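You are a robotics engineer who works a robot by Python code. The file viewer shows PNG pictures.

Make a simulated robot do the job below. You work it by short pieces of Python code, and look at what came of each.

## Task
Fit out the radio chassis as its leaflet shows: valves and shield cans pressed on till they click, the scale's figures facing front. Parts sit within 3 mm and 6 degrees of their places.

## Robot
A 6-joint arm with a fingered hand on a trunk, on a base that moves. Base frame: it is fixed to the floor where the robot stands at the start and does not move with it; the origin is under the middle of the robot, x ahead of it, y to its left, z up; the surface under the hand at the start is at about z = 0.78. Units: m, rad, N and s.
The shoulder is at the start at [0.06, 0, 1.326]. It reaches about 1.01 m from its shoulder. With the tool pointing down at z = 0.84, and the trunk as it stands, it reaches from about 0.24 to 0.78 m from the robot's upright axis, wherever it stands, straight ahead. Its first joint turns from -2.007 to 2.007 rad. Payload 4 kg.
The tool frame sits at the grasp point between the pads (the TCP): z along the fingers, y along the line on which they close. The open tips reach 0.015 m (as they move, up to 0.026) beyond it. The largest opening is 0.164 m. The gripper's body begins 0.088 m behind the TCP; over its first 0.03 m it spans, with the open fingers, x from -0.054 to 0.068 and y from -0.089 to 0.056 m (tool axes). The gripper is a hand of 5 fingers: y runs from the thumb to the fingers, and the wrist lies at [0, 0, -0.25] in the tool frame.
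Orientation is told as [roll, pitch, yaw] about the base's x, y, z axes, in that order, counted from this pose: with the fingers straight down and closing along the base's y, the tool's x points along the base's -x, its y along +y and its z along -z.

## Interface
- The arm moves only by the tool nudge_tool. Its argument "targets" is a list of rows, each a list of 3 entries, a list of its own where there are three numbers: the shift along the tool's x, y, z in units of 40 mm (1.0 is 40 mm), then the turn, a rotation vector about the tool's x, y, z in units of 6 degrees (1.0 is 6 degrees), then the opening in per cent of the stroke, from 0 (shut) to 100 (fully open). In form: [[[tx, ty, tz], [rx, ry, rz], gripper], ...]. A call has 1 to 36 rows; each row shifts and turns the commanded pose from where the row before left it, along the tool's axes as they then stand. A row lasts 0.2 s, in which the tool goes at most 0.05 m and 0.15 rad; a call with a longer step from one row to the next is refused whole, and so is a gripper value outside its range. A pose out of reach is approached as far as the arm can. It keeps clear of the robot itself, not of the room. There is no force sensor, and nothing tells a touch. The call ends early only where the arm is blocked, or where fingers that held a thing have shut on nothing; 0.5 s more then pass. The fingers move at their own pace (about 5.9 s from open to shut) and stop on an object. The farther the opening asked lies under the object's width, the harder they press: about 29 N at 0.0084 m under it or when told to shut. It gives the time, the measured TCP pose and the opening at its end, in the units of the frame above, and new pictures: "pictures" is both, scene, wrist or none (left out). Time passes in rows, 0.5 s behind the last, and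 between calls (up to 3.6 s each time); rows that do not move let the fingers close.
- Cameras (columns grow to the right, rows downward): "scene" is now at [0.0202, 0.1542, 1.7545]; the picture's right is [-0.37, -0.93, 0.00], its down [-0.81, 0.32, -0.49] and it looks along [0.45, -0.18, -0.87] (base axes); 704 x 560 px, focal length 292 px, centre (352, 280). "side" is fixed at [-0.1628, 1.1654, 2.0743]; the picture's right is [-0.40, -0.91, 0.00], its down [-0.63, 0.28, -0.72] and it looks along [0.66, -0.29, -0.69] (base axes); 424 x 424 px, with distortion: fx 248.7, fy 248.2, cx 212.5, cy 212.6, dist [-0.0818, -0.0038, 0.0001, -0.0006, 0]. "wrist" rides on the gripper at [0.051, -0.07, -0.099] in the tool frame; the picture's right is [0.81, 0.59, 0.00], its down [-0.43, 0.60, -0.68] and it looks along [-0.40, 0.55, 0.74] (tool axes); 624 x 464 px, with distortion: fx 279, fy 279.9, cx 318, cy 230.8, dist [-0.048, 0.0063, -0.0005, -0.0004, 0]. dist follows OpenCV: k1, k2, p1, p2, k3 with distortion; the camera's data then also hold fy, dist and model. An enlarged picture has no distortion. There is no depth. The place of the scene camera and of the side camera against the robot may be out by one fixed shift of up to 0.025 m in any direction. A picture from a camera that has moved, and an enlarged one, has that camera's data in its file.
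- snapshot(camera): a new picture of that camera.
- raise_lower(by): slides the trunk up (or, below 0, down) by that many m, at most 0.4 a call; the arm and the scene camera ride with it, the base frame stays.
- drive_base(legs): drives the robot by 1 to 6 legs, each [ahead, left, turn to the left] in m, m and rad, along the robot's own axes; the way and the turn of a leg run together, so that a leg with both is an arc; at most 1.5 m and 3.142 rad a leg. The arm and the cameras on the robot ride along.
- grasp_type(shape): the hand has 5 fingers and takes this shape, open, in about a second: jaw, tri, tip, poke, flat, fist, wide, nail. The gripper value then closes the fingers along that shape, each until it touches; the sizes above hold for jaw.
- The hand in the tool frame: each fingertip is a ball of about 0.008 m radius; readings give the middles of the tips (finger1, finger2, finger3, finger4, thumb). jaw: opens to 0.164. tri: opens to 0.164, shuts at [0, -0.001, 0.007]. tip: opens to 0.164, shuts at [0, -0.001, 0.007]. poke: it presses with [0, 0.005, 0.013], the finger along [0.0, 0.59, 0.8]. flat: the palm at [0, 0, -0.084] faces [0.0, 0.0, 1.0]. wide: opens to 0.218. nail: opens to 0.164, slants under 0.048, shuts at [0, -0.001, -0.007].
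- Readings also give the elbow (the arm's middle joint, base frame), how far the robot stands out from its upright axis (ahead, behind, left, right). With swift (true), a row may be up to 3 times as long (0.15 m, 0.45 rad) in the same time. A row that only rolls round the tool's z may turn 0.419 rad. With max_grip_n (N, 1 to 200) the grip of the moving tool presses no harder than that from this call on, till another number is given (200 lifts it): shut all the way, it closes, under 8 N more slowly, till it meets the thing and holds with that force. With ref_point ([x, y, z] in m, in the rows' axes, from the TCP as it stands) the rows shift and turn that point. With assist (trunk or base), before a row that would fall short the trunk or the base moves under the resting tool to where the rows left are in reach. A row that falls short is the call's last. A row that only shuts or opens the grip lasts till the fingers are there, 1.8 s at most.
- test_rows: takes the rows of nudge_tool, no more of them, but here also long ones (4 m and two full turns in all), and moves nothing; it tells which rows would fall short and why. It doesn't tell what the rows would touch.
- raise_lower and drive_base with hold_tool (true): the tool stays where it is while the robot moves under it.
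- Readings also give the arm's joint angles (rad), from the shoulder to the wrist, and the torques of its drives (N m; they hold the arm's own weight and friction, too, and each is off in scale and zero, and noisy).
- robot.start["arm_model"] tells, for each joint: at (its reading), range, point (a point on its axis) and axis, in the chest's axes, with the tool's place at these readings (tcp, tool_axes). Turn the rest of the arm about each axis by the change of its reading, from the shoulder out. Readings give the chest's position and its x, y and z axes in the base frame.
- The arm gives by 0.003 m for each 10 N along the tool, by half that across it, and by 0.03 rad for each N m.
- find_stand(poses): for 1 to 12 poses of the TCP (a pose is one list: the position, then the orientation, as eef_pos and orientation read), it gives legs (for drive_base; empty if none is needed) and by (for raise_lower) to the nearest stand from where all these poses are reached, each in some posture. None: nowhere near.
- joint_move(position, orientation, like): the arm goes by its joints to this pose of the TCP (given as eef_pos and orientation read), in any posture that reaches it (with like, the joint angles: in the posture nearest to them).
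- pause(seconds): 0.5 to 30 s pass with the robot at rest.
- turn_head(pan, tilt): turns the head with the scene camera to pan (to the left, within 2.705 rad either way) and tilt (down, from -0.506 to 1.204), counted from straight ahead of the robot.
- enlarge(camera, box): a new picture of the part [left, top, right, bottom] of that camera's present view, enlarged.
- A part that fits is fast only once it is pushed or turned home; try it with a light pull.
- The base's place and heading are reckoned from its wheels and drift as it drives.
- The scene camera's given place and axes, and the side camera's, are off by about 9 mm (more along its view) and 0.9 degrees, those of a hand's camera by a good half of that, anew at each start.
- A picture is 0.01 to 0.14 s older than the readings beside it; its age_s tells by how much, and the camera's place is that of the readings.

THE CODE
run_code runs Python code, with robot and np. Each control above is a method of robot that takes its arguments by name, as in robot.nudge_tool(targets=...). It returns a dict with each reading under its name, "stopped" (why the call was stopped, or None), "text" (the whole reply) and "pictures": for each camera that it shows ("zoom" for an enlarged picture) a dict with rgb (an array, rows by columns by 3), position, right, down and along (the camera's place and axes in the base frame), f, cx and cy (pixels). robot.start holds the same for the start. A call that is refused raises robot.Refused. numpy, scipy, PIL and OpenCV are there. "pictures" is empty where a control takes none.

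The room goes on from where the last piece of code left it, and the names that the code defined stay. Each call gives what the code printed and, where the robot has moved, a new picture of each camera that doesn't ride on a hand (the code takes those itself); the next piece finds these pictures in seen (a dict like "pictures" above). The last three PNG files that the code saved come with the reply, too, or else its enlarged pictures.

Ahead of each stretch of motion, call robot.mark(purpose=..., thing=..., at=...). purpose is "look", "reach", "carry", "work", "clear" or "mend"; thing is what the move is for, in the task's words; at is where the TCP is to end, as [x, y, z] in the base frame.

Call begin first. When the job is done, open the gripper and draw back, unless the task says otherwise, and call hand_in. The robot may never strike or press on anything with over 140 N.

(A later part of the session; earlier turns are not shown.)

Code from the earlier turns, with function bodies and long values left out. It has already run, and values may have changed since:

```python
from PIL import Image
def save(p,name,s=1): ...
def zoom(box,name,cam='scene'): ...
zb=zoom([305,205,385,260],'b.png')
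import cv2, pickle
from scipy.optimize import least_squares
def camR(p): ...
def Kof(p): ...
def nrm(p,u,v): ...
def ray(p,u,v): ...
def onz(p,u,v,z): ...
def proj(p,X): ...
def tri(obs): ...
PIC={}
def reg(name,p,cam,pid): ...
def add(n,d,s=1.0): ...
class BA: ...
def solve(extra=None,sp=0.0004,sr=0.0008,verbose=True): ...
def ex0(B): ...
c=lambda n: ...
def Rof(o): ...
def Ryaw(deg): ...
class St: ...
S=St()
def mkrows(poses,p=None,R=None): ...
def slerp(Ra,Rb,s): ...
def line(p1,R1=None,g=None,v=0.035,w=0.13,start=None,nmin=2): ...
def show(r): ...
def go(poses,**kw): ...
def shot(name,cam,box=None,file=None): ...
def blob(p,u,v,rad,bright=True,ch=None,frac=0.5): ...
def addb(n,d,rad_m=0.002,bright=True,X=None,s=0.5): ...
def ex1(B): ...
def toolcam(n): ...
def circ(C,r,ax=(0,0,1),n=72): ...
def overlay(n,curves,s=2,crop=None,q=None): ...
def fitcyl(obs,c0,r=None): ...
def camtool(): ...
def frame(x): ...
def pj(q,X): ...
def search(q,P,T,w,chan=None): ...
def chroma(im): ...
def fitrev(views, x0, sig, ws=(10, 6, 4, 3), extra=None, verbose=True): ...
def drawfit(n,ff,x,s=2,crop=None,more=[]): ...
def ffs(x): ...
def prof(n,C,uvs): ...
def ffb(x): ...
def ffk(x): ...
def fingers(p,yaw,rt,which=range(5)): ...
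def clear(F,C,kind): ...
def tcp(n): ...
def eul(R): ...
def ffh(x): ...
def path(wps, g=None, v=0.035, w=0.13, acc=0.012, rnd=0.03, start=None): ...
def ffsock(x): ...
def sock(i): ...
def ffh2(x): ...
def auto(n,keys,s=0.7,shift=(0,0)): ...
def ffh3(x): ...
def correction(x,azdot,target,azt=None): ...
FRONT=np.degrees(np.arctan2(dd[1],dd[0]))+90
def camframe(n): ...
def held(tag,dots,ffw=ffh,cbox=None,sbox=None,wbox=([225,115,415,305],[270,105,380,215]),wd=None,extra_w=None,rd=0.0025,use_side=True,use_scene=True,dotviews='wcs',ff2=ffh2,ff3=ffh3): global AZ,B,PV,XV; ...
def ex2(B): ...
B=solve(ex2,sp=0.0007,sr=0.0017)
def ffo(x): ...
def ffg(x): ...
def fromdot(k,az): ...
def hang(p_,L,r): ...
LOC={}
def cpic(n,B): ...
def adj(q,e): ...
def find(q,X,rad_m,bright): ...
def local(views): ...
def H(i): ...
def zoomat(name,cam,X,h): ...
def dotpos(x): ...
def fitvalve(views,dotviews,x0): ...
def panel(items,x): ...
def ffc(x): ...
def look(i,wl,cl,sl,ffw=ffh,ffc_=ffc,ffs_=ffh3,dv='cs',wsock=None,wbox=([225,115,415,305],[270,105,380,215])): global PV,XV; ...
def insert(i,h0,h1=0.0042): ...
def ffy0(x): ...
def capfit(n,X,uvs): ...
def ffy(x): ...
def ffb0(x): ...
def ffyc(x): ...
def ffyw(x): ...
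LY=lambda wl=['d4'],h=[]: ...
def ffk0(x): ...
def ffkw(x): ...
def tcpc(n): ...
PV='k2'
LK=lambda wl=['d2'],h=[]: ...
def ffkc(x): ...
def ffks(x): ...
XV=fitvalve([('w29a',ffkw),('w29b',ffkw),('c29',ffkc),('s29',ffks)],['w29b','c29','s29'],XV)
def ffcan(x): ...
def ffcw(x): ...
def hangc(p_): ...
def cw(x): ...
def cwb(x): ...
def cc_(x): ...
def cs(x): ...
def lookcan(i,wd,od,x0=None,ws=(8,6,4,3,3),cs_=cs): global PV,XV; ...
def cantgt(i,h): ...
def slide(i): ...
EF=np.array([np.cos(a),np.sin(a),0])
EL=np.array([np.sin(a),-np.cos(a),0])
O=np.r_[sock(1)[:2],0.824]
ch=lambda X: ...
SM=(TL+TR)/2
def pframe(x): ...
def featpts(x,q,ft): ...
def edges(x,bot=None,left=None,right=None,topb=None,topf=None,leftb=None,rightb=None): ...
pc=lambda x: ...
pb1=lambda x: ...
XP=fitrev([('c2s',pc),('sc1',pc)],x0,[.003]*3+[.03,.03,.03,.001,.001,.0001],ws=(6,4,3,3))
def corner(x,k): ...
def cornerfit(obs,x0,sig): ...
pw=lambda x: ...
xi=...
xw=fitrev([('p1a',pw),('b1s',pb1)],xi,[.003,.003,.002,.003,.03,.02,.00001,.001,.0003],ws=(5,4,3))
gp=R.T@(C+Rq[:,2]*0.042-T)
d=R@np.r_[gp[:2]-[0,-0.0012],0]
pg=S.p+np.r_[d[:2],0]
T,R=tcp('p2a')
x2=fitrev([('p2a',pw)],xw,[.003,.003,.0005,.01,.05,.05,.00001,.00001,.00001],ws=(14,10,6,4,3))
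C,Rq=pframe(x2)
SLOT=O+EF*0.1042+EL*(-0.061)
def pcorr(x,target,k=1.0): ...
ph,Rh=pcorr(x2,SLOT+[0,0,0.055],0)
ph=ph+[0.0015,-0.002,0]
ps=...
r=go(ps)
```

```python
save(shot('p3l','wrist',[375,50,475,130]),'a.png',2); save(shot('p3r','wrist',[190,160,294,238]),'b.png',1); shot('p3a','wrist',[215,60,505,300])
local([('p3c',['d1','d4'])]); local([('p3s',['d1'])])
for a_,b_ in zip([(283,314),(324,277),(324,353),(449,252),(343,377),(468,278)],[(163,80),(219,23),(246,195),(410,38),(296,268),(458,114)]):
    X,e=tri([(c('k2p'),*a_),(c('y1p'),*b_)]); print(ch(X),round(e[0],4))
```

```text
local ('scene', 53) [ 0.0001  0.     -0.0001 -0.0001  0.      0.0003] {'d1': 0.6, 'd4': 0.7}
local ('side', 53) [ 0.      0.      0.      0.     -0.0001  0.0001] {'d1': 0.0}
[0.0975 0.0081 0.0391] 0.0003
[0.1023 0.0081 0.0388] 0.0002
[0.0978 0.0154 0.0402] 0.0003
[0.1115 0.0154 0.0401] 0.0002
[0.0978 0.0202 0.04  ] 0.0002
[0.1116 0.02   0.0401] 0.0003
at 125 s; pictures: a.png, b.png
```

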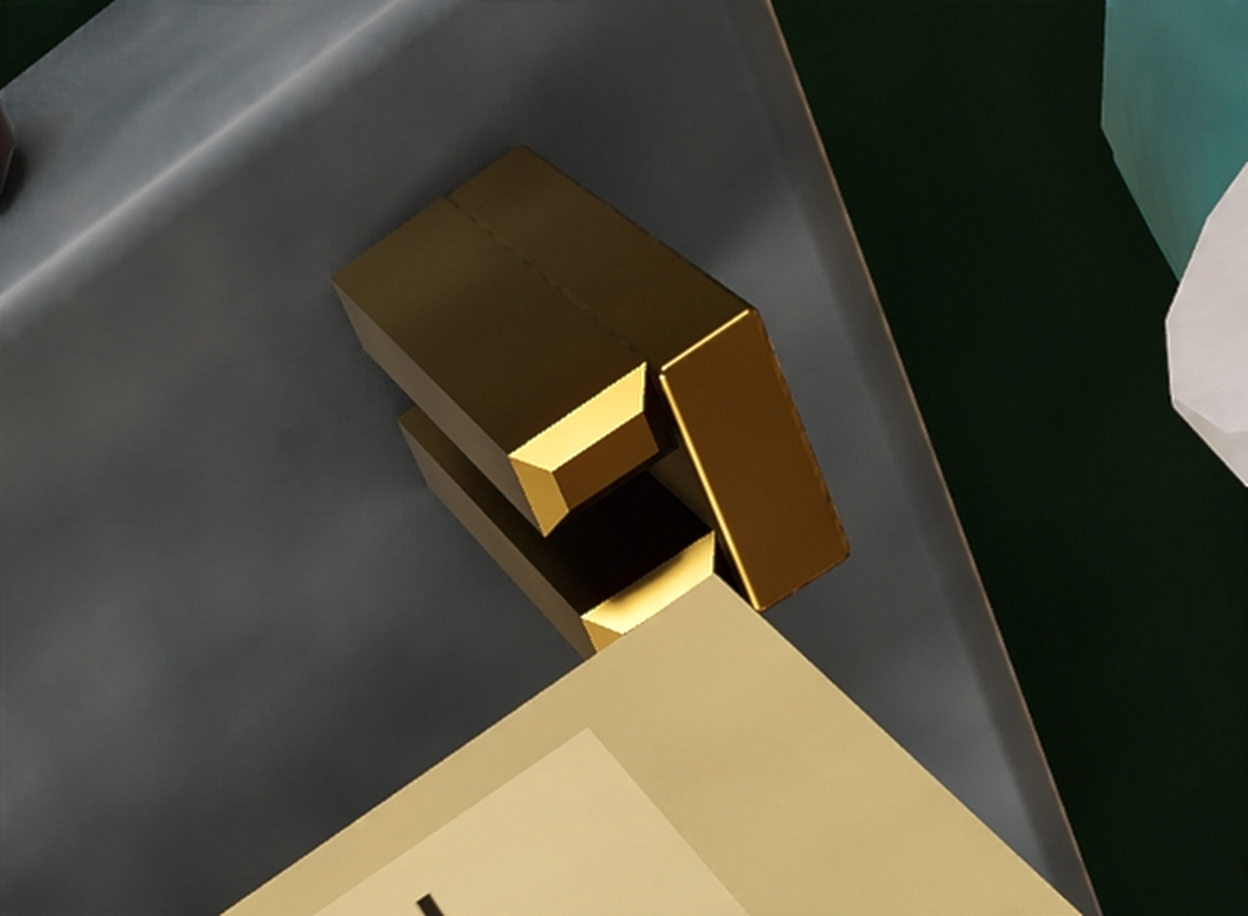

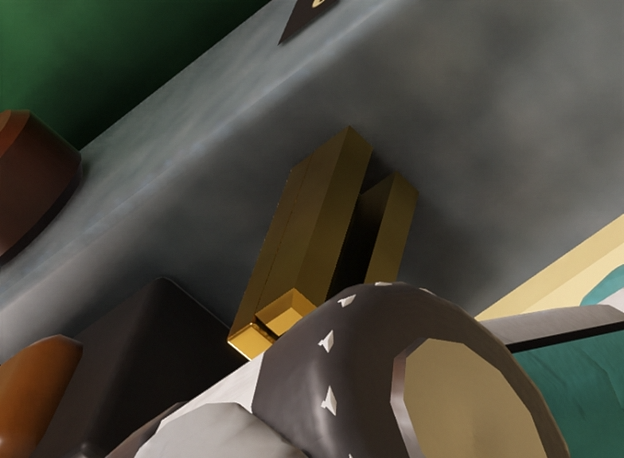

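```python
def post(y,side,f,l,z):
    # y: F centre left, F centre right, L centre, half inner length ; f offset to front, l offset outward from the inner end
    return O+EF*((y[0] if side>0 else y[1])+f)+EL*(y[2]+side*(y[3]+l))+[0,0,z]
hs,ho,ck,ep,zc1,zt1=.0024,.007,-.007,.0048,.0388,.040
PO=[('k2p',1,-ho,ck,zc1,283,314),('k2p',1,-hs,ck,zc1,324,277),('k2p',1,hs,ck,zc1,368,239),('k2p',1,ho,ck,zc1,412,204),('k2p',1,-ho,ck,0,122,211),('k2p',1,-hs,ck,0,154,179),('k2p',1,hs,ck,0,189,147),('k2p',1,ho,ck,0,223,115),
('y1p',1,-ho,ck,zc1,163,80),('y1p',1,-hs,ck,zc1,219,23),
('b3r',-1,-ho,ck,zc1,229,290),('b3r',-1,-hs,ck,zc1,268,253),('b3r',-1,hs,ck,zc1,310,214),('b3r',-1,ho,ck,zc1,351,176),
('b2r',-1,-ho,ck,zc1,306,190),('b2r',-1,-hs,ck,zc1,334,156),('b2r',-1,hs,ck,zc1,365,120),('b2r',-1,ho,ck,zc1,395,85)]
PN=[('p3l',1,ho,ck,zc1,254,228),('p3l',1,hs,ck,zc1,272.5,268),('p3l',1,-hs,ck,zc1,290.5,308.5),('p3l',1,ho,0,zc1,323,181),('p3l',1,-hs,0,zc1,357,266),('p3l',1,ho,ck,0,166,139.5),('p3l',1,-hs,ck,0,199,210),
('p3r',-1,ho,ck,0,349,125),('p3r',-1,hs,ck,0,373,147),('p3r',-1,-hs,ck,0,396,170),('p3r',-1,-ho,ck,0,417,191),('p3r',-1,ho,ck,zc1,294,288)]
def regposts(PN,free=False):
    global YP
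    key=('wrist',PIC[PN[0][0]][2]); LOC.pop(key,None); Qs={n:c(n) for n in {o[0] for o in PO+PN}}
    def f(v):
        y=v[6:] if free else YP
        return np.concatenate([(proj(Qs[o[0]],post(y,*o[1:5]))-o[5:])/(3 if o[0]=='y1p' else 1.5) for o in (PO if free else [])]+[proj(adj(Qs[o[0]],v[:6]),post(y,*o[1:5]))-o[5:] for o in PN]+[v[:6]/np.array([.001]*3+[.002]*3)])
    s=least_squares(f,np.r_[np.zeros(6),YP] if free else np.zeros(6),x_scale=.001,loss='soft_l1'); LOC[key]=s.x[:6]
    if free: YP=s.x[6:]
    print('reg',s.x,s.fun.round(1))
YP=np.array([.1045,.1042,-.0608,.076]); regposts(PN,True)
SLOT=O+EF*YP[:2].mean()+EL*YP[2]
pw=lambda x:edges(x,bot=[(-.04,.01),(.01,.073)],left=[(.003,.045)],topb=[(-.03,.0),(.01,.06)])
pl=lambda x:edges(x,bot=[(.058,.074)],left=[(.001,.025)])
pc=lambda x:edges(x,bot=[(.015,.068),(-.068,-.015)],left=[(.002,.02)],topb=[(-.06,-.015),(.025,.06)])
psd=lambda x:edges(x,bot=[(.0,.05),(-.07,0)],right=[(.003,.057)],topb=[(0,.03)])
def fitplate(wa,wl,cn,sn,pw=pw,pl=pl,pc=pc,psd=psd,ws=(10,6,4,3,3)):
    global XV,PV
    o0,Q0=camframe(PV); o1,Q1=camframe(wa); dR=Q1@Q0.T; C,Rq=pframe(XV); Rq=dR@Rq
    x=np.r_[o1+dR@(C-o0),-Rq[1,2],Rq[0,2],np.arctan2(Rq[1,0],Rq[0,0])%(2*np.pi),XV[6:]]
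    y=fitrev([(wa,pw),(wl,pl),(cn,pc),(sn,psd)],x,[.003]*3+[.05]*3+[.000003]*3,ws=ws); print('moved in hand',(y-x)[:6])
    C,Rq=pframe(y)
    print('left end F,L,z',ch(C+Rq[:,1]*.075)-ch(SLOT)-[0,.075,0],'right end',ch(C-Rq[:,1]*.075)-ch(SLOT)+[0,.075,0],'lean front',Rq[:,2]@EF,'lean left',Rq[:,2]@EL,'az',np.degrees(y[5])-FRONT)
    panel([(wa,pw,1,None),(wl,pl,1,None),(cn,pc,1,[40,0,664,560]),(sn,psd,2,[56,67,368,357])],y); XV=y; PV=wa; return y
XV=x2.copy(); PV='p2a'
x=fitplate('p3a','p3l','p3c','p3s')
```

```text
reg [ 0.0004 -0.0019 -0.0009  0.0008  0.0023  0.0016  0.1045  0.1044 -0.0605  0.0758] [ 0.9 -2.   0.7  0.1  0.6  1.2  0.1  0.6 -1.2 -1.9 -0.9 -0.5 -1.  -0.6 -0.8 -0.4  0.7  2.2 -0.3  2.8 -1.1 -0.1 -1.1  0.4 -1.2  0.4 -0.9  0.1  0.8
 -0.2  1.4 -0.4  1.3 -0.7  1.4 -1.3  0.6  0.1  0.2  0.3  0.4  0.4 -0.5  1.   0.1 -0.3 -1.  -0.9 -1.1 -0.9  0.7 -0.5 -0.2 -0.1  0.4 -0.2  1.5  0.2
 -1.1  0.5  0.4 -1.9 -0.9  0.4  1.1  0.8]
fit [ 0.4918  0.1728  0.8781  0.0001 -0.0011  3.0213  0.15    0.0604  0.004 ] 
 sd [0.0001 0.     0.0003 0.0021 0.0022 0.0016 0.     0.     0.    ] 
 res [(14, 0.74), (14, 0.74), (14, 0.25), (14, 0.51), (14, 0.26), (14, 0.13), (14, 0.24), (14, 0.75), (14, 0.5), (14, 0.25), (13, 0.25), (14, 0.51), (14, 0.5), (14, 0.75), (14, 0.02), (14, 1.0)]
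moved in hand [ 0.0005  0.0005 -0.0008  0.005  -0.001   0.0397]
left end F,L,z [ 0.0011 -0.0023  0.0541] right end [-0.0054 -0.0022  0.0541] lean front 0.0010590606566675514 lean left -0.00023380412705749197 az 2.4822119551313335
at 125 s; pictures: a.png
```

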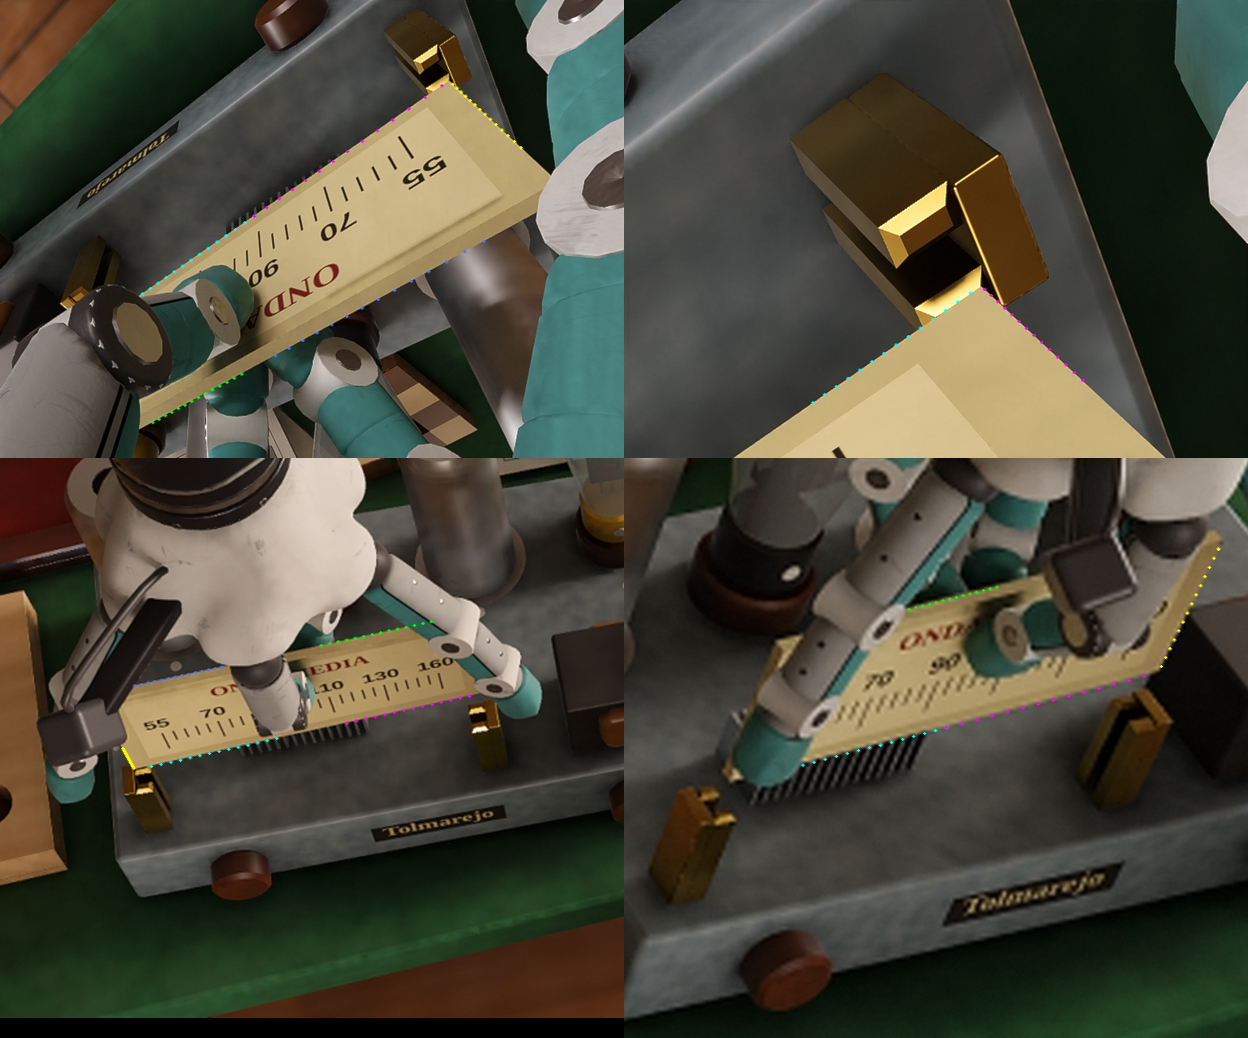

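```python
pa,Ra=pcorr(XV,SLOT+[0,0,0.043])
r=go(line(pa,Ra,v=0.006,w=0.03))
def lookplate(use=None,**kw):
    t=str(S.pid); wa,wl,wr,cn,sn=['p%s%s'%(t,k) for k in'alrcs']
    shot(wa,'wrist',[215,60,505,300]); q=c(wa); q0=c('p3')
    qf=cpic((robot.snapshot(camera='wrist')['pictures']['wrist'],'wrist',-1),B)
    for n,side,box in((wl,1,[375,50,475,130]),(wr,-1,[190,160,294,238])):
        X=post(YP,side,0,0,.02); d=proj(qf,X)-proj(q0,X); shot(n,'wrist',np.array(box)+np.r_[d,d].round())
    zoomat(cn,'scene',SLOT+[0,0,.05],36); zoomat(sn,'side',SLOT+[0,0,.05],20); local([(cn,['d1','d4'])]); local([(sn,['d1'])])
    new=[]
    for i,o in enumerate(PN):
        if use is not None and i not in use: continue
        n=wl if o[0]=='p3l' else wr; uv=proj(c(n),post(YP,*o[1:5])); h=9; w=22
        T_=cv2.getRectSubPix(np.sqrt(PIC[o[0]][0]['rgb'].astype(np.float32)),(2*h+1,2*h+1),(float(o[5]),float(o[6])))
        I=cv2.getRectSubPix(np.sqrt(PIC[n][0]['rgb'].astype(np.float32)),(2*(h+w)+1,2*(h+w)+1),(float(uv[0]),float(uv[1])))
        m=cv2.matchTemplate(I,T_,cv2.TM_CCOEFF_NORMED); m=cv2.resize(m,None,fx=4,fy=4,interpolation=cv2.INTER_CUBIC); j=np.unravel_index(m.argmax(),m.shape)
        if m.max()>0.85: new.append((n,)+o[1:5]+(uv[0]+(j[1]+.5)/4-.5-w,uv[1]+(j[0]+.5)/4-.5-w))
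    print('matched',len(new)); regposts(new)
    return fitplate(wa,wl,cn,sn,**kw)
x=lookplate(use=[0,1,3,5,6,7,8,9,10])
```

```text
t 126.0 pos [0.49, 0.1761, 0.9172] cmd [0.4908 0.177  0.9156] ori [0.002, -0.004, -1.779] w 0.0001 stopped None
 q [-0.389, 0.833, 0.0, 1.958, -0.007, 0.349, 0.604] tau [-0.96, -22.69, -0.2, -4.22, -0.08, 0.34, -0.12] chest [0.0021, 0.0009, 1.3255]
local ('scene', 54) [ 0.0001  0.     -0.     -0.0001 -0.      0.0002] {'d1': 0.4, 'd4': 0.5}
local ('side', 54) [ 0.      0.      0.     -0.     -0.0001  0.0001] {'d1': 0.0}
matched 7
reg [ 0.0004 -0.0001 -0.0001  0.0009  0.0012  0.0007] [ 0.8  0.4 -0.4  0.4 -0.5 -2.3  0.1  0.  -0.6  0.1 -0.1  0.1  1.2 -0.3  0.4 -0.1 -0.1  0.4  0.6  0.3]
fit [ 0.4898  0.1744  0.8662 -0.0088 -0.0091  2.9727  0.15    0.0604  0.004 ] 
 sd [0.0001 0.     0.0003 0.002  0.0027 0.0017 0.     0.     0.    ] 
 res [(14, 0.74), (14, 0.74), (14, 0.26), (14, 0.5), (14, 0.24), (14, 0.01), (14, 0.2), (14, 0.75), (14, 0.38), (14, 0.01), (13, 0.75), (13, 1.0), (14, 1.26), (14, 0.76), (14, 0.24), (14, 1.75)]
moved in hand [-0.0002 -0.      0.0004  0.0008 -0.0036  0.0023]
left end F,L,z [-0.0003 -0.001   0.0417] right end [ 0.0005 -0.001   0.0428] lean front 0.010379520599387845 lean left 0.007176840689123423 az -0.299066378325648
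at 126 s; pictures: scene, side, a.png
```

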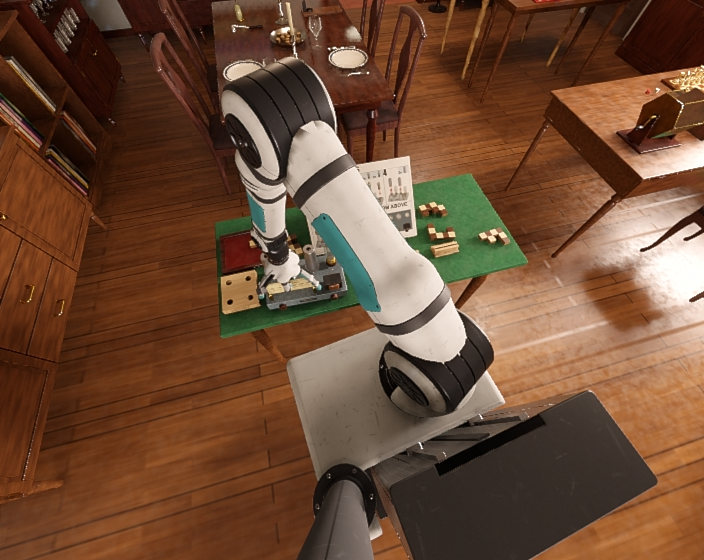

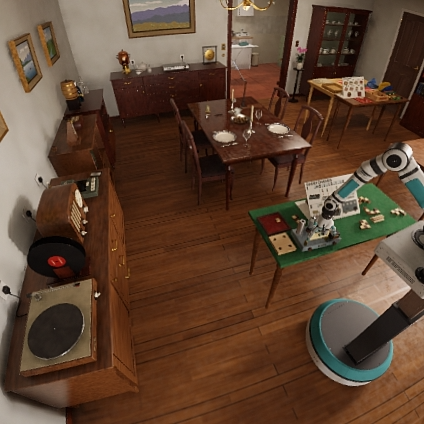

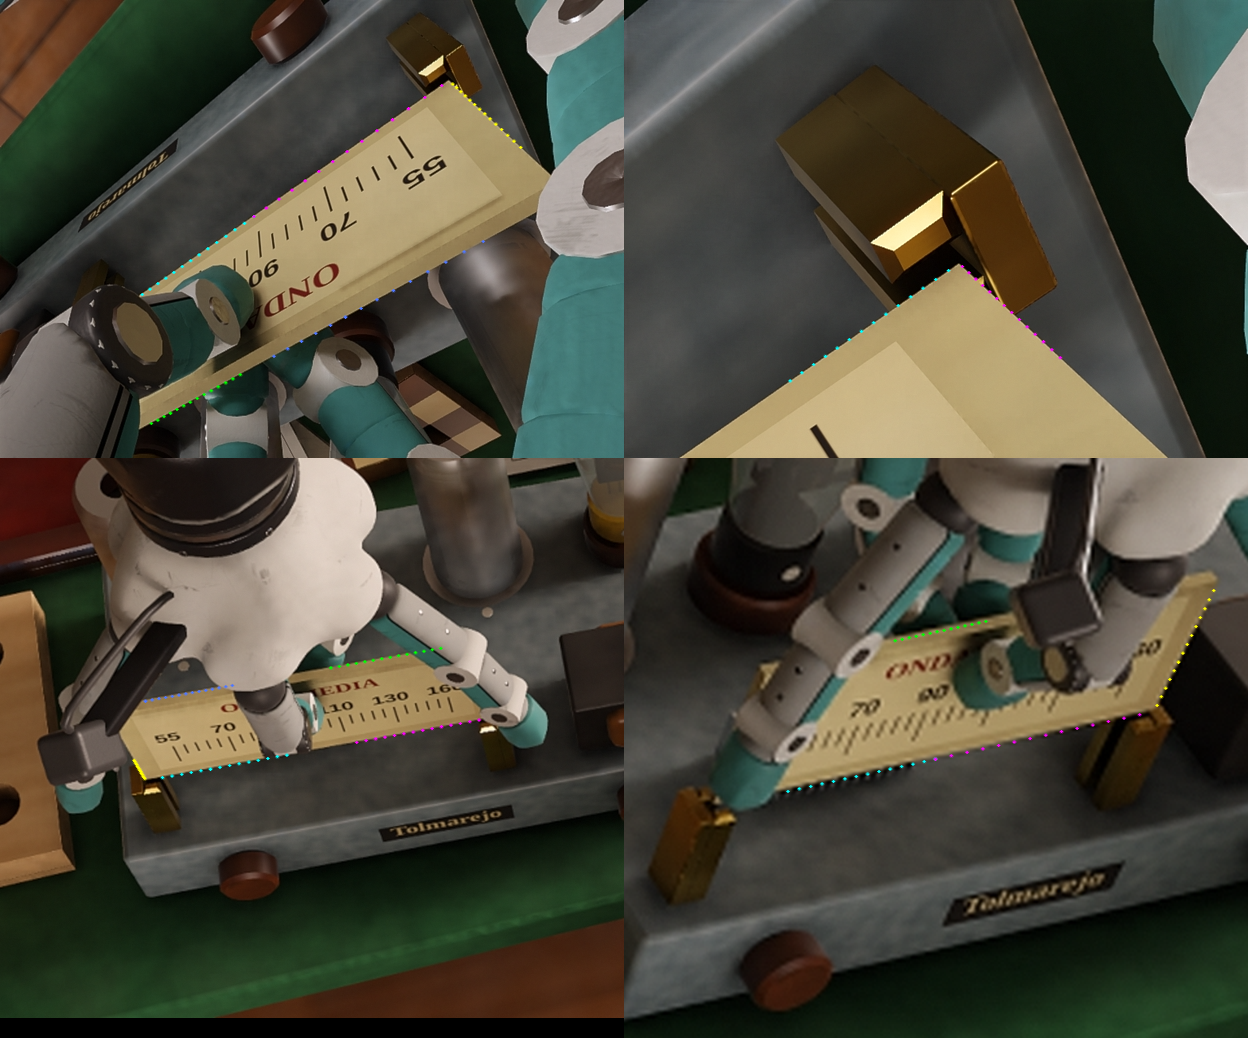

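```python
pa,Ra=pcorr(XV,SLOT+[0,0,0.0422],0.5)
robot.mark(purpose='work',thing='scale',at=list(map(float,pa-[0,0,0.042])))
r=go([(pa-[0,0,d],Ra,0) for d in(0,0.0005,0.002,0.004,0.006)])
x=lookplate(use=[0,1,3,5,6,7,8,9,10])
```

```text
t 127.3 pos [0.4902, 0.1777, 0.9112] cmd [0.4913 0.1777 0.9096] ori [-0.008, 0.005, -1.77] w 0.0001 stopped None
 q [-0.386, 0.848, 0.0, 1.948, 0.026, 0.346, 0.56] tau [-0.74, -22.92, -0.35, -4.46, -0.1, 0.19, -0.15] chest [0.0021, 0.0009, 1.3255]
local ('scene', 55) [ 0.      0.      0.      0.     -0.0001  0.    ] {'d4': 0.0}
local ('side', 55) [ 0.      0.      0.      0.     -0.0001  0.0001] {'d1': 0.0}
matched 6
reg [-0.0002 -0.0008 -0.0009  0.0007  0.0018  0.0004] [ 0.7  0.3 -0.5  0.5 -0.4 -2.7 -0.2 -0.5 -0.7 -0.7  9.9  7.4 -0.2 -0.8 -0.9  0.3  0.9  0.2]
fit [ 0.4896  0.1762  0.8607 -0.0006 -0.0089  2.9782  0.15    0.0604  0.004 ] 
 sd [0.0001 0.     0.0003 0.0022 0.0027 0.0018 0.     0.     0.    ] 
 res [(14, 0.74), (14, 0.74), (14, 0.24), (14, 0.46), (14, 0.22), (9, 0.02), (14, 0.02), (14, 1.0), (14, 0.27), (14, 0.0), (13, 0.78), (14, 1.27), (14, 1.01), (14, 0.64), (14, 0.24), (14, 1.76)]
moved in hand [ 0.0002 -0.0001  0.0002 -0.0009 -0.0073 -0.0038]
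left end F,L,z [0.0006 0.0007 0.0367] right end [0.0006 0.0007 0.0366] lean front 0.008887715657312669 lean left -0.0008710146254216862 az 0.0162810368601356
at 127 s; pictures: scene, side, a.png
```

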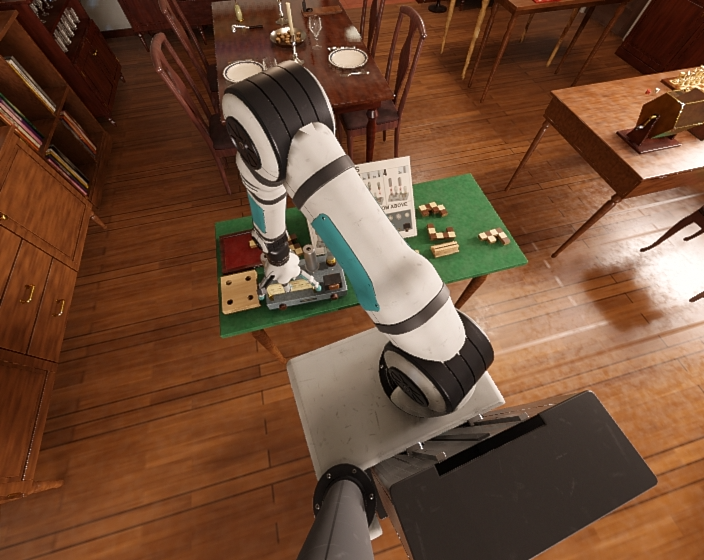

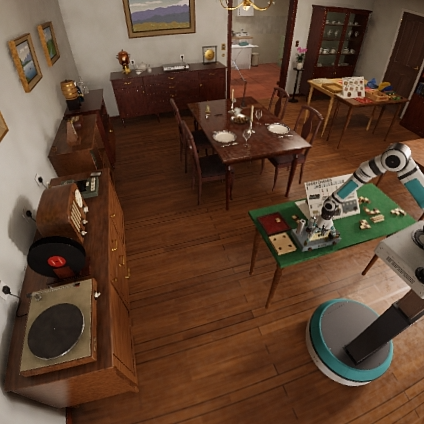

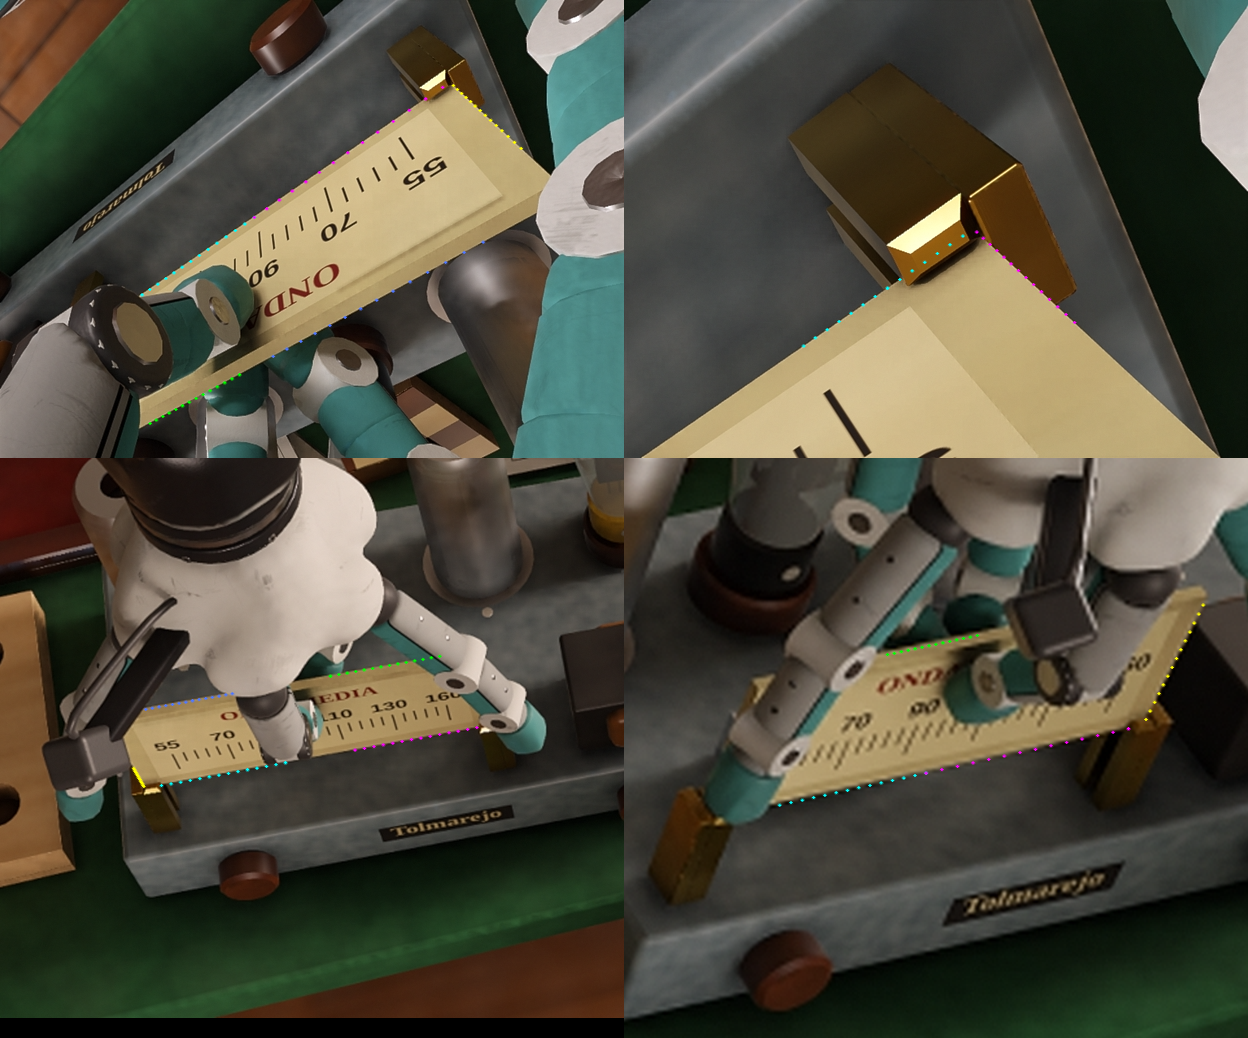

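```python
pa=S.p-EF*0.0005-EL*0.0003
r=go([(pa-[0,0,d],S.R,0) for d in(0.002,0.006,0.011,0.016,0.021,0.026,0.031,0.034,0.036,0.038)])
pw2=lambda x:edges(x,bot=[(-.035,.01),(.01,.06)],topb=[(-.03,.0),(.01,.06)])
pl2=lambda x:edges(x,left=[(.041,.047)])
pc2=lambda x:edges(x,bot=[(.015,.06),(-.06,-.015)],topb=[(-.06,-.015),(.025,.06)])
psd2=lambda x:edges(x,bot=[(.0,.045),(-.065,0)],right=[(.043,.058)],topb=[(0,.03)])
x=lookplate(use=[0,1,3,5],pw=pw2,pl=pl2,pc=pc2,psd=psd2)
```

```text
t 129.7 pos [0.49, 0.1756, 0.8757] cmd [0.4917 0.1774 0.8716] ori [-0.005, 0.006, -1.771] w 0.0001 stopped None
 q [-0.384, 0.941, 0.0, 1.902, 0.03, 0.298, 0.555] tau [-0.81, -19.19, -0.28, -2.49, -0.12, 0.49, -0.13] chest [0.0017, 0.0006, 1.3256]
local ('scene', 56) [ 0.      0.0001  0.      0.0001 -0.      0.0001] {'d4': 0.1}
local ('side', 56) [ 0.  0.  0. -0. -0.  0.] {'d1': 0.0}
matched 2
reg [-0.0009 -0.0005  0.0009  0.0007  0.0015 -0.0001] [ 0.1  0.9 -0.2 -1.3 -0.9 -0.5  0.9  0.3  0.8 -0.1]
fit [ 0.4896  0.1751  0.8266 -0.0062 -0.0059  2.9773  0.15    0.0604  0.004 ] 
 sd [0.0002 0.0002 0.0003 0.0065 0.0042 0.0051 0.     0.     0.    ] 
 res [(14, 0.96), (14, 0.72), (14, 0.5), (14, 0.25), (14, 0.01), (14, 1.27), (14, 0.78), (13, 0.75), (13, 1.24), (14, 1.01), (14, 0.78), (14, 0.25), (14, 1.25)]
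moved in hand [ 0.0004 -0.0002  0.0001 -0.006   0.0032 -0.0001]
left end F,L,z [ 0.0004 -0.0003  0.0022] right end [ 0.0005 -0.0003  0.0029] lean front 0.006878947596877308 lean left 0.005176394784560866 az -0.03657098404076464
at 130 s; pictures: scene, side, a.png
```

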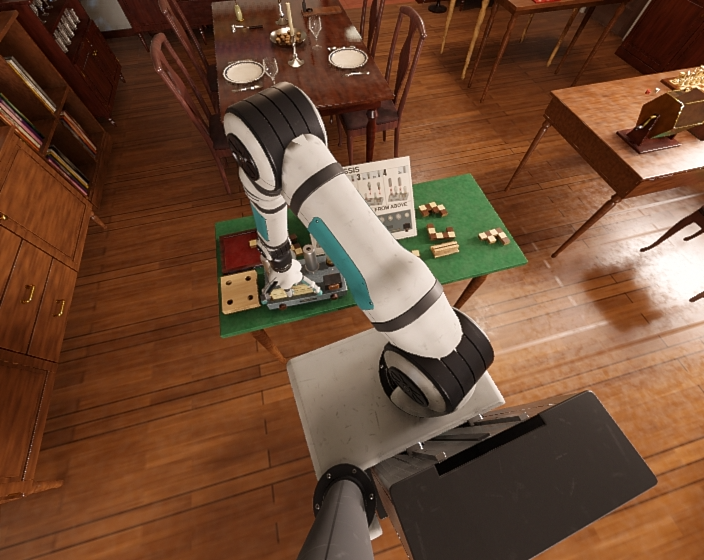

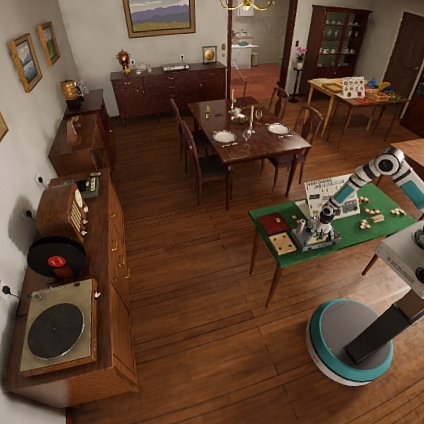

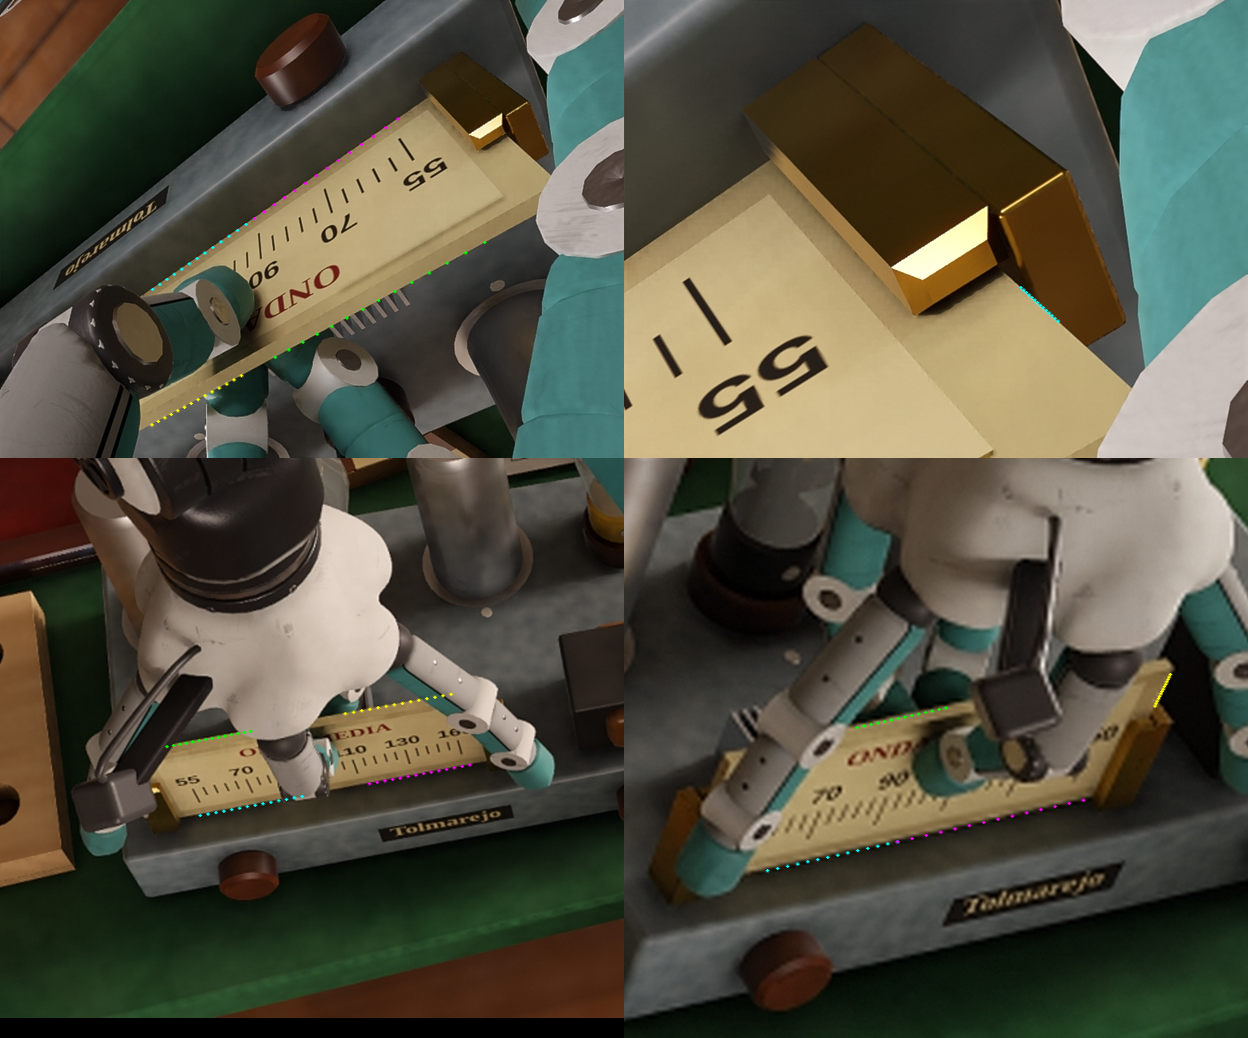

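```python
regposts([('p56l',1,ho,ck,0,121,110),('p56l',1,ho,0,0,194,56),('p56l',1,ho,ck,zc1,267,266),('p56l',1,ho,0,zc1,364,205),('p56l',1,hs,ck,zc1,291,315)])
print(proj(c('p56l'),post(YP,1,hs,ck,0)),proj(c('p56l'),post(YP,1,hs,ck,0.002)),proj(c('p56a'),B.X['d1']))
x=fitrev([('p56a',pw2),('p56l',lambda x:edges(x,left=[(.041,.05)],bot=[(.05,.066)])),('p56c',pc2),('p56s',psd2)],XV,[.003]*3+[.05]*3+[.000003]*3,ws=(8,5,3,3)); print(ch(x[:3])-ch(SLOT))
print([tcp(n)[0] for n in('p54a','p55a','p56a')])
save(shot('p56z','side',[296,228,332,254]),'a.png',2)
```

```text
reg [-0.0004 -0.0004  0.0009 -0.0009  0.0044 -0.    ] [-0.3 -2.4 -1.   0.2  1.   0.5 -0.3  0.5  0.5 -0.3 -0.4 -0.4  0.9 -0.5  2.2 -0. ]
[141.8021 148.5801] [148.0015 155.4615] [497.9537 287.7676]
fit [ 0.4895  0.1749  0.8268 -0.0076 -0.0041  2.977   0.15    0.0604  0.004 ] 
 sd [0.0001 0.0001 0.0003 0.0044 0.0031 0.0031 0.     0.     0.    ] 
 res [(14, 0.77), (14, 0.51), (14, 0.5), (14, 0.22), (10, 0.02), (14, 0.01), (14, 1.25), (14, 0.61), (13, 0.5), (13, 1.01), (14, 0.75), (14, 0.74), (14, 0.25), (14, 1.01)]
[ 0.0005 -0.0005  0.0028]
[array([0.4907, 0.1743, 0.9156]), array([0.4914, 0.1764, 0.9106]), array([0.4917, 0.1753, 0.8747])]
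at 130 s; pictures: a.png
```

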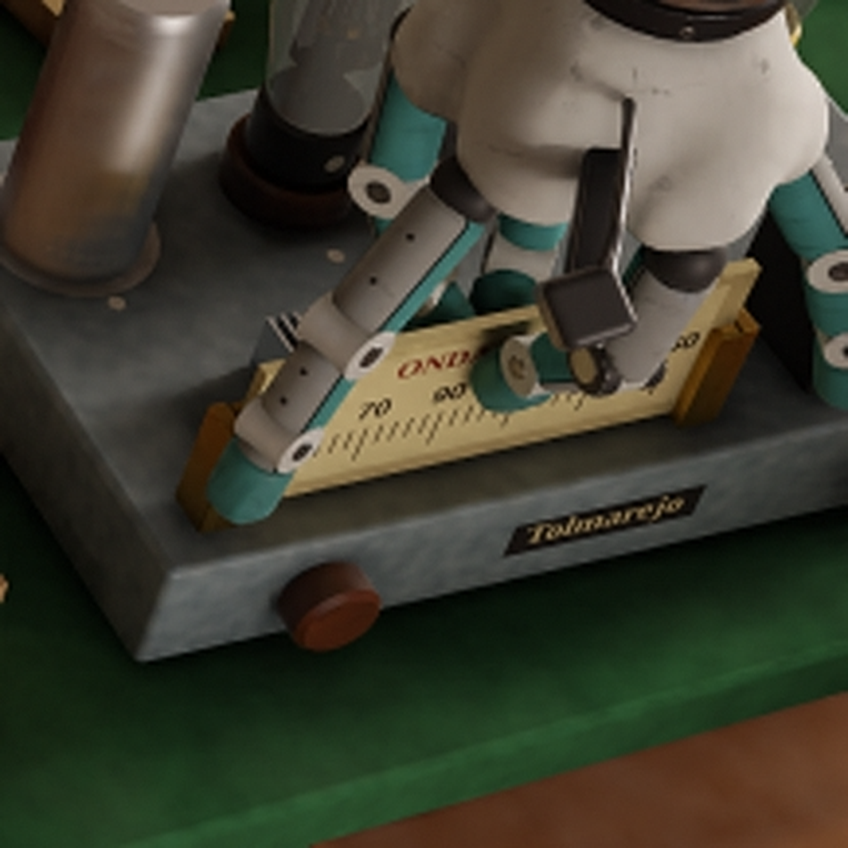

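```python
pin=S.p.copy(); z0=x[2]; XV=x
r=go([(pin-[0,0,d],S.R,0) for d in(0.002,0.004,0.0055)])
pl3=lambda x:edges(x,left=[(.043,.05)],bot=[(.05,.066)])
PN=[('p56l',1,ho,ck,0,121,110),('p56l',1,ho,ep,0,242,22),('p56l',1,ho,ck,zc1,267,266),('p56l',1,ho,0,zc1,364,205),('p56l',1,hs,ck,zc1,291,315)]
PIC['p3l_old']=PIC['p3l']; PIC['p3l']=PIC['p56l']; PN=[('p3l',)+o[1:] for o in PN]
x=lookplate(pw=pw2,pl=pl3,pc=pc2,psd=psd2); print(x[2]-z0)
```

```text
t 130.6 pos [0.4911, 0.177, 0.8738] cmd [0.4917 0.1774 0.8661] ori [-0.006, 0.008, -1.769] w 0.0002 stopped None
 q [-0.382, 0.946, 0.0, 1.897, 0.031, 0.298, 0.552] tau [-0.24, -15.04, -0.21, -0.86, -0.15, 0.2, -0.15] chest [0.0001, 0.0025, 1.3257]
local ('scene', 57) [ 0.      0.0001 -0.      0.0001  0.      0.0001] {'d4': 0.1}
local ('side', 57) [ 0.      0.      0.     -0.     -0.0001  0.    ] {'d1': 0.0}
matched 5
reg [-0.0008 -0.0005  0.0002  0.0005  0.0042  0.0002] [-1.5 -0.8  0.4 -0.3  0.2  1.3 -1.8  1.7  4.9 -3.6 -0.8 -0.5  0.2  0.2  2.1  0.1]
fit [ 0.4894  0.1751  0.8269 -0.0022  0.0158  2.9778  0.15    0.0604  0.004 ] 
 sd [0.0001 0.0002 0.0003 0.0049 0.0035 0.0035 0.     0.     0.    ] 
 res [(14, 0.75), (14, 0.63), (13, 0.72), (14, 0.22), (10, 0.0), (14, 0.01), (14, 1.25), (14, 0.5), (14, 0.27), (13, 1.02), (14, 0.88), (14, 0.75), (14, 0.13), (14, 1.01)]
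moved in hand [-0.0008  0.      0.0007  0.0022  0.0224 -0.0001]
left end F,L,z [ 0.0006 -0.0004  0.0026] right end [ 0.0006 -0.0004  0.0033] lean front -0.015191982883605189 lean left 0.004735096498169727 az -0.008467534165021107
0.00013106726661127333
at 131 s; pictures: scene, side, a.png
```

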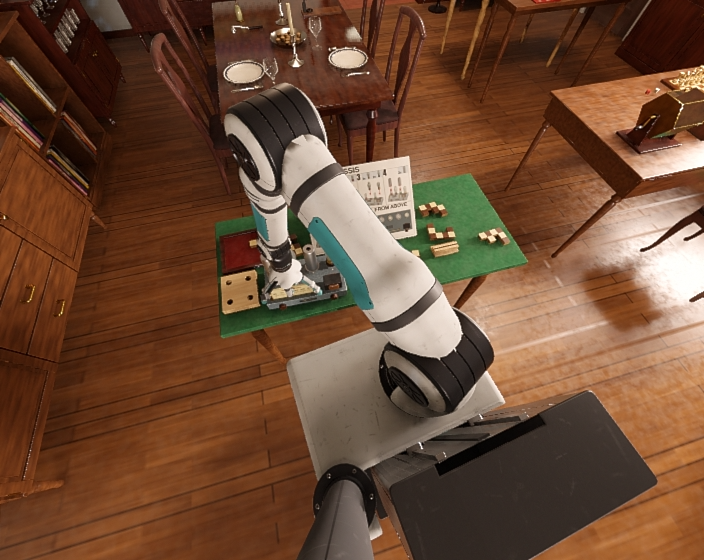

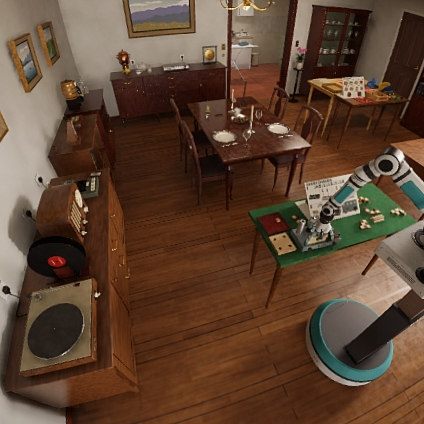

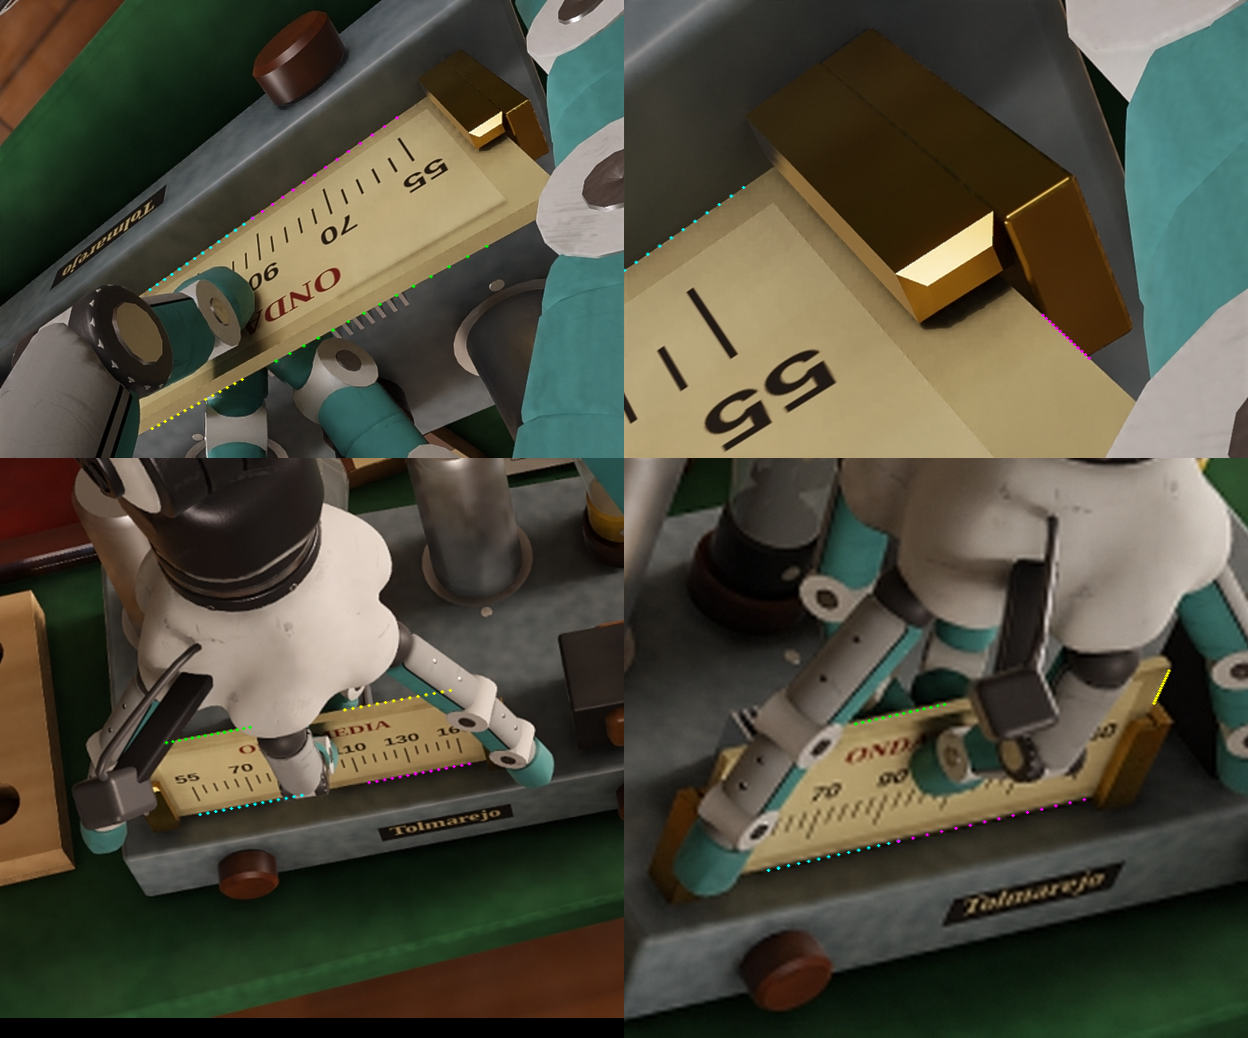

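```python
q=cpic((robot.snapshot(camera='wrist')['pictures']['wrist'],'wrist',-1),B); uv=proj(q,post(YP,1,0,ck,0.003)); save(q,'c.png')
p=shot('p57z','wrist',[uv[0]-30,uv[1]-22,uv[0]+30,uv[1]+22])
Image.fromarray((255*(p['rgb']/255.)**0.6).astype(np.uint8)).resize((1248,916),Image.LANCZOS).save('a.png')
Image.fromarray(zb['rgb']).crop([320,235,510,335]).resize((1330,700),Image.LANCZOS).save('b.png')
```

```text
at 131 s; pictures: c.png, a.png, b.png
```

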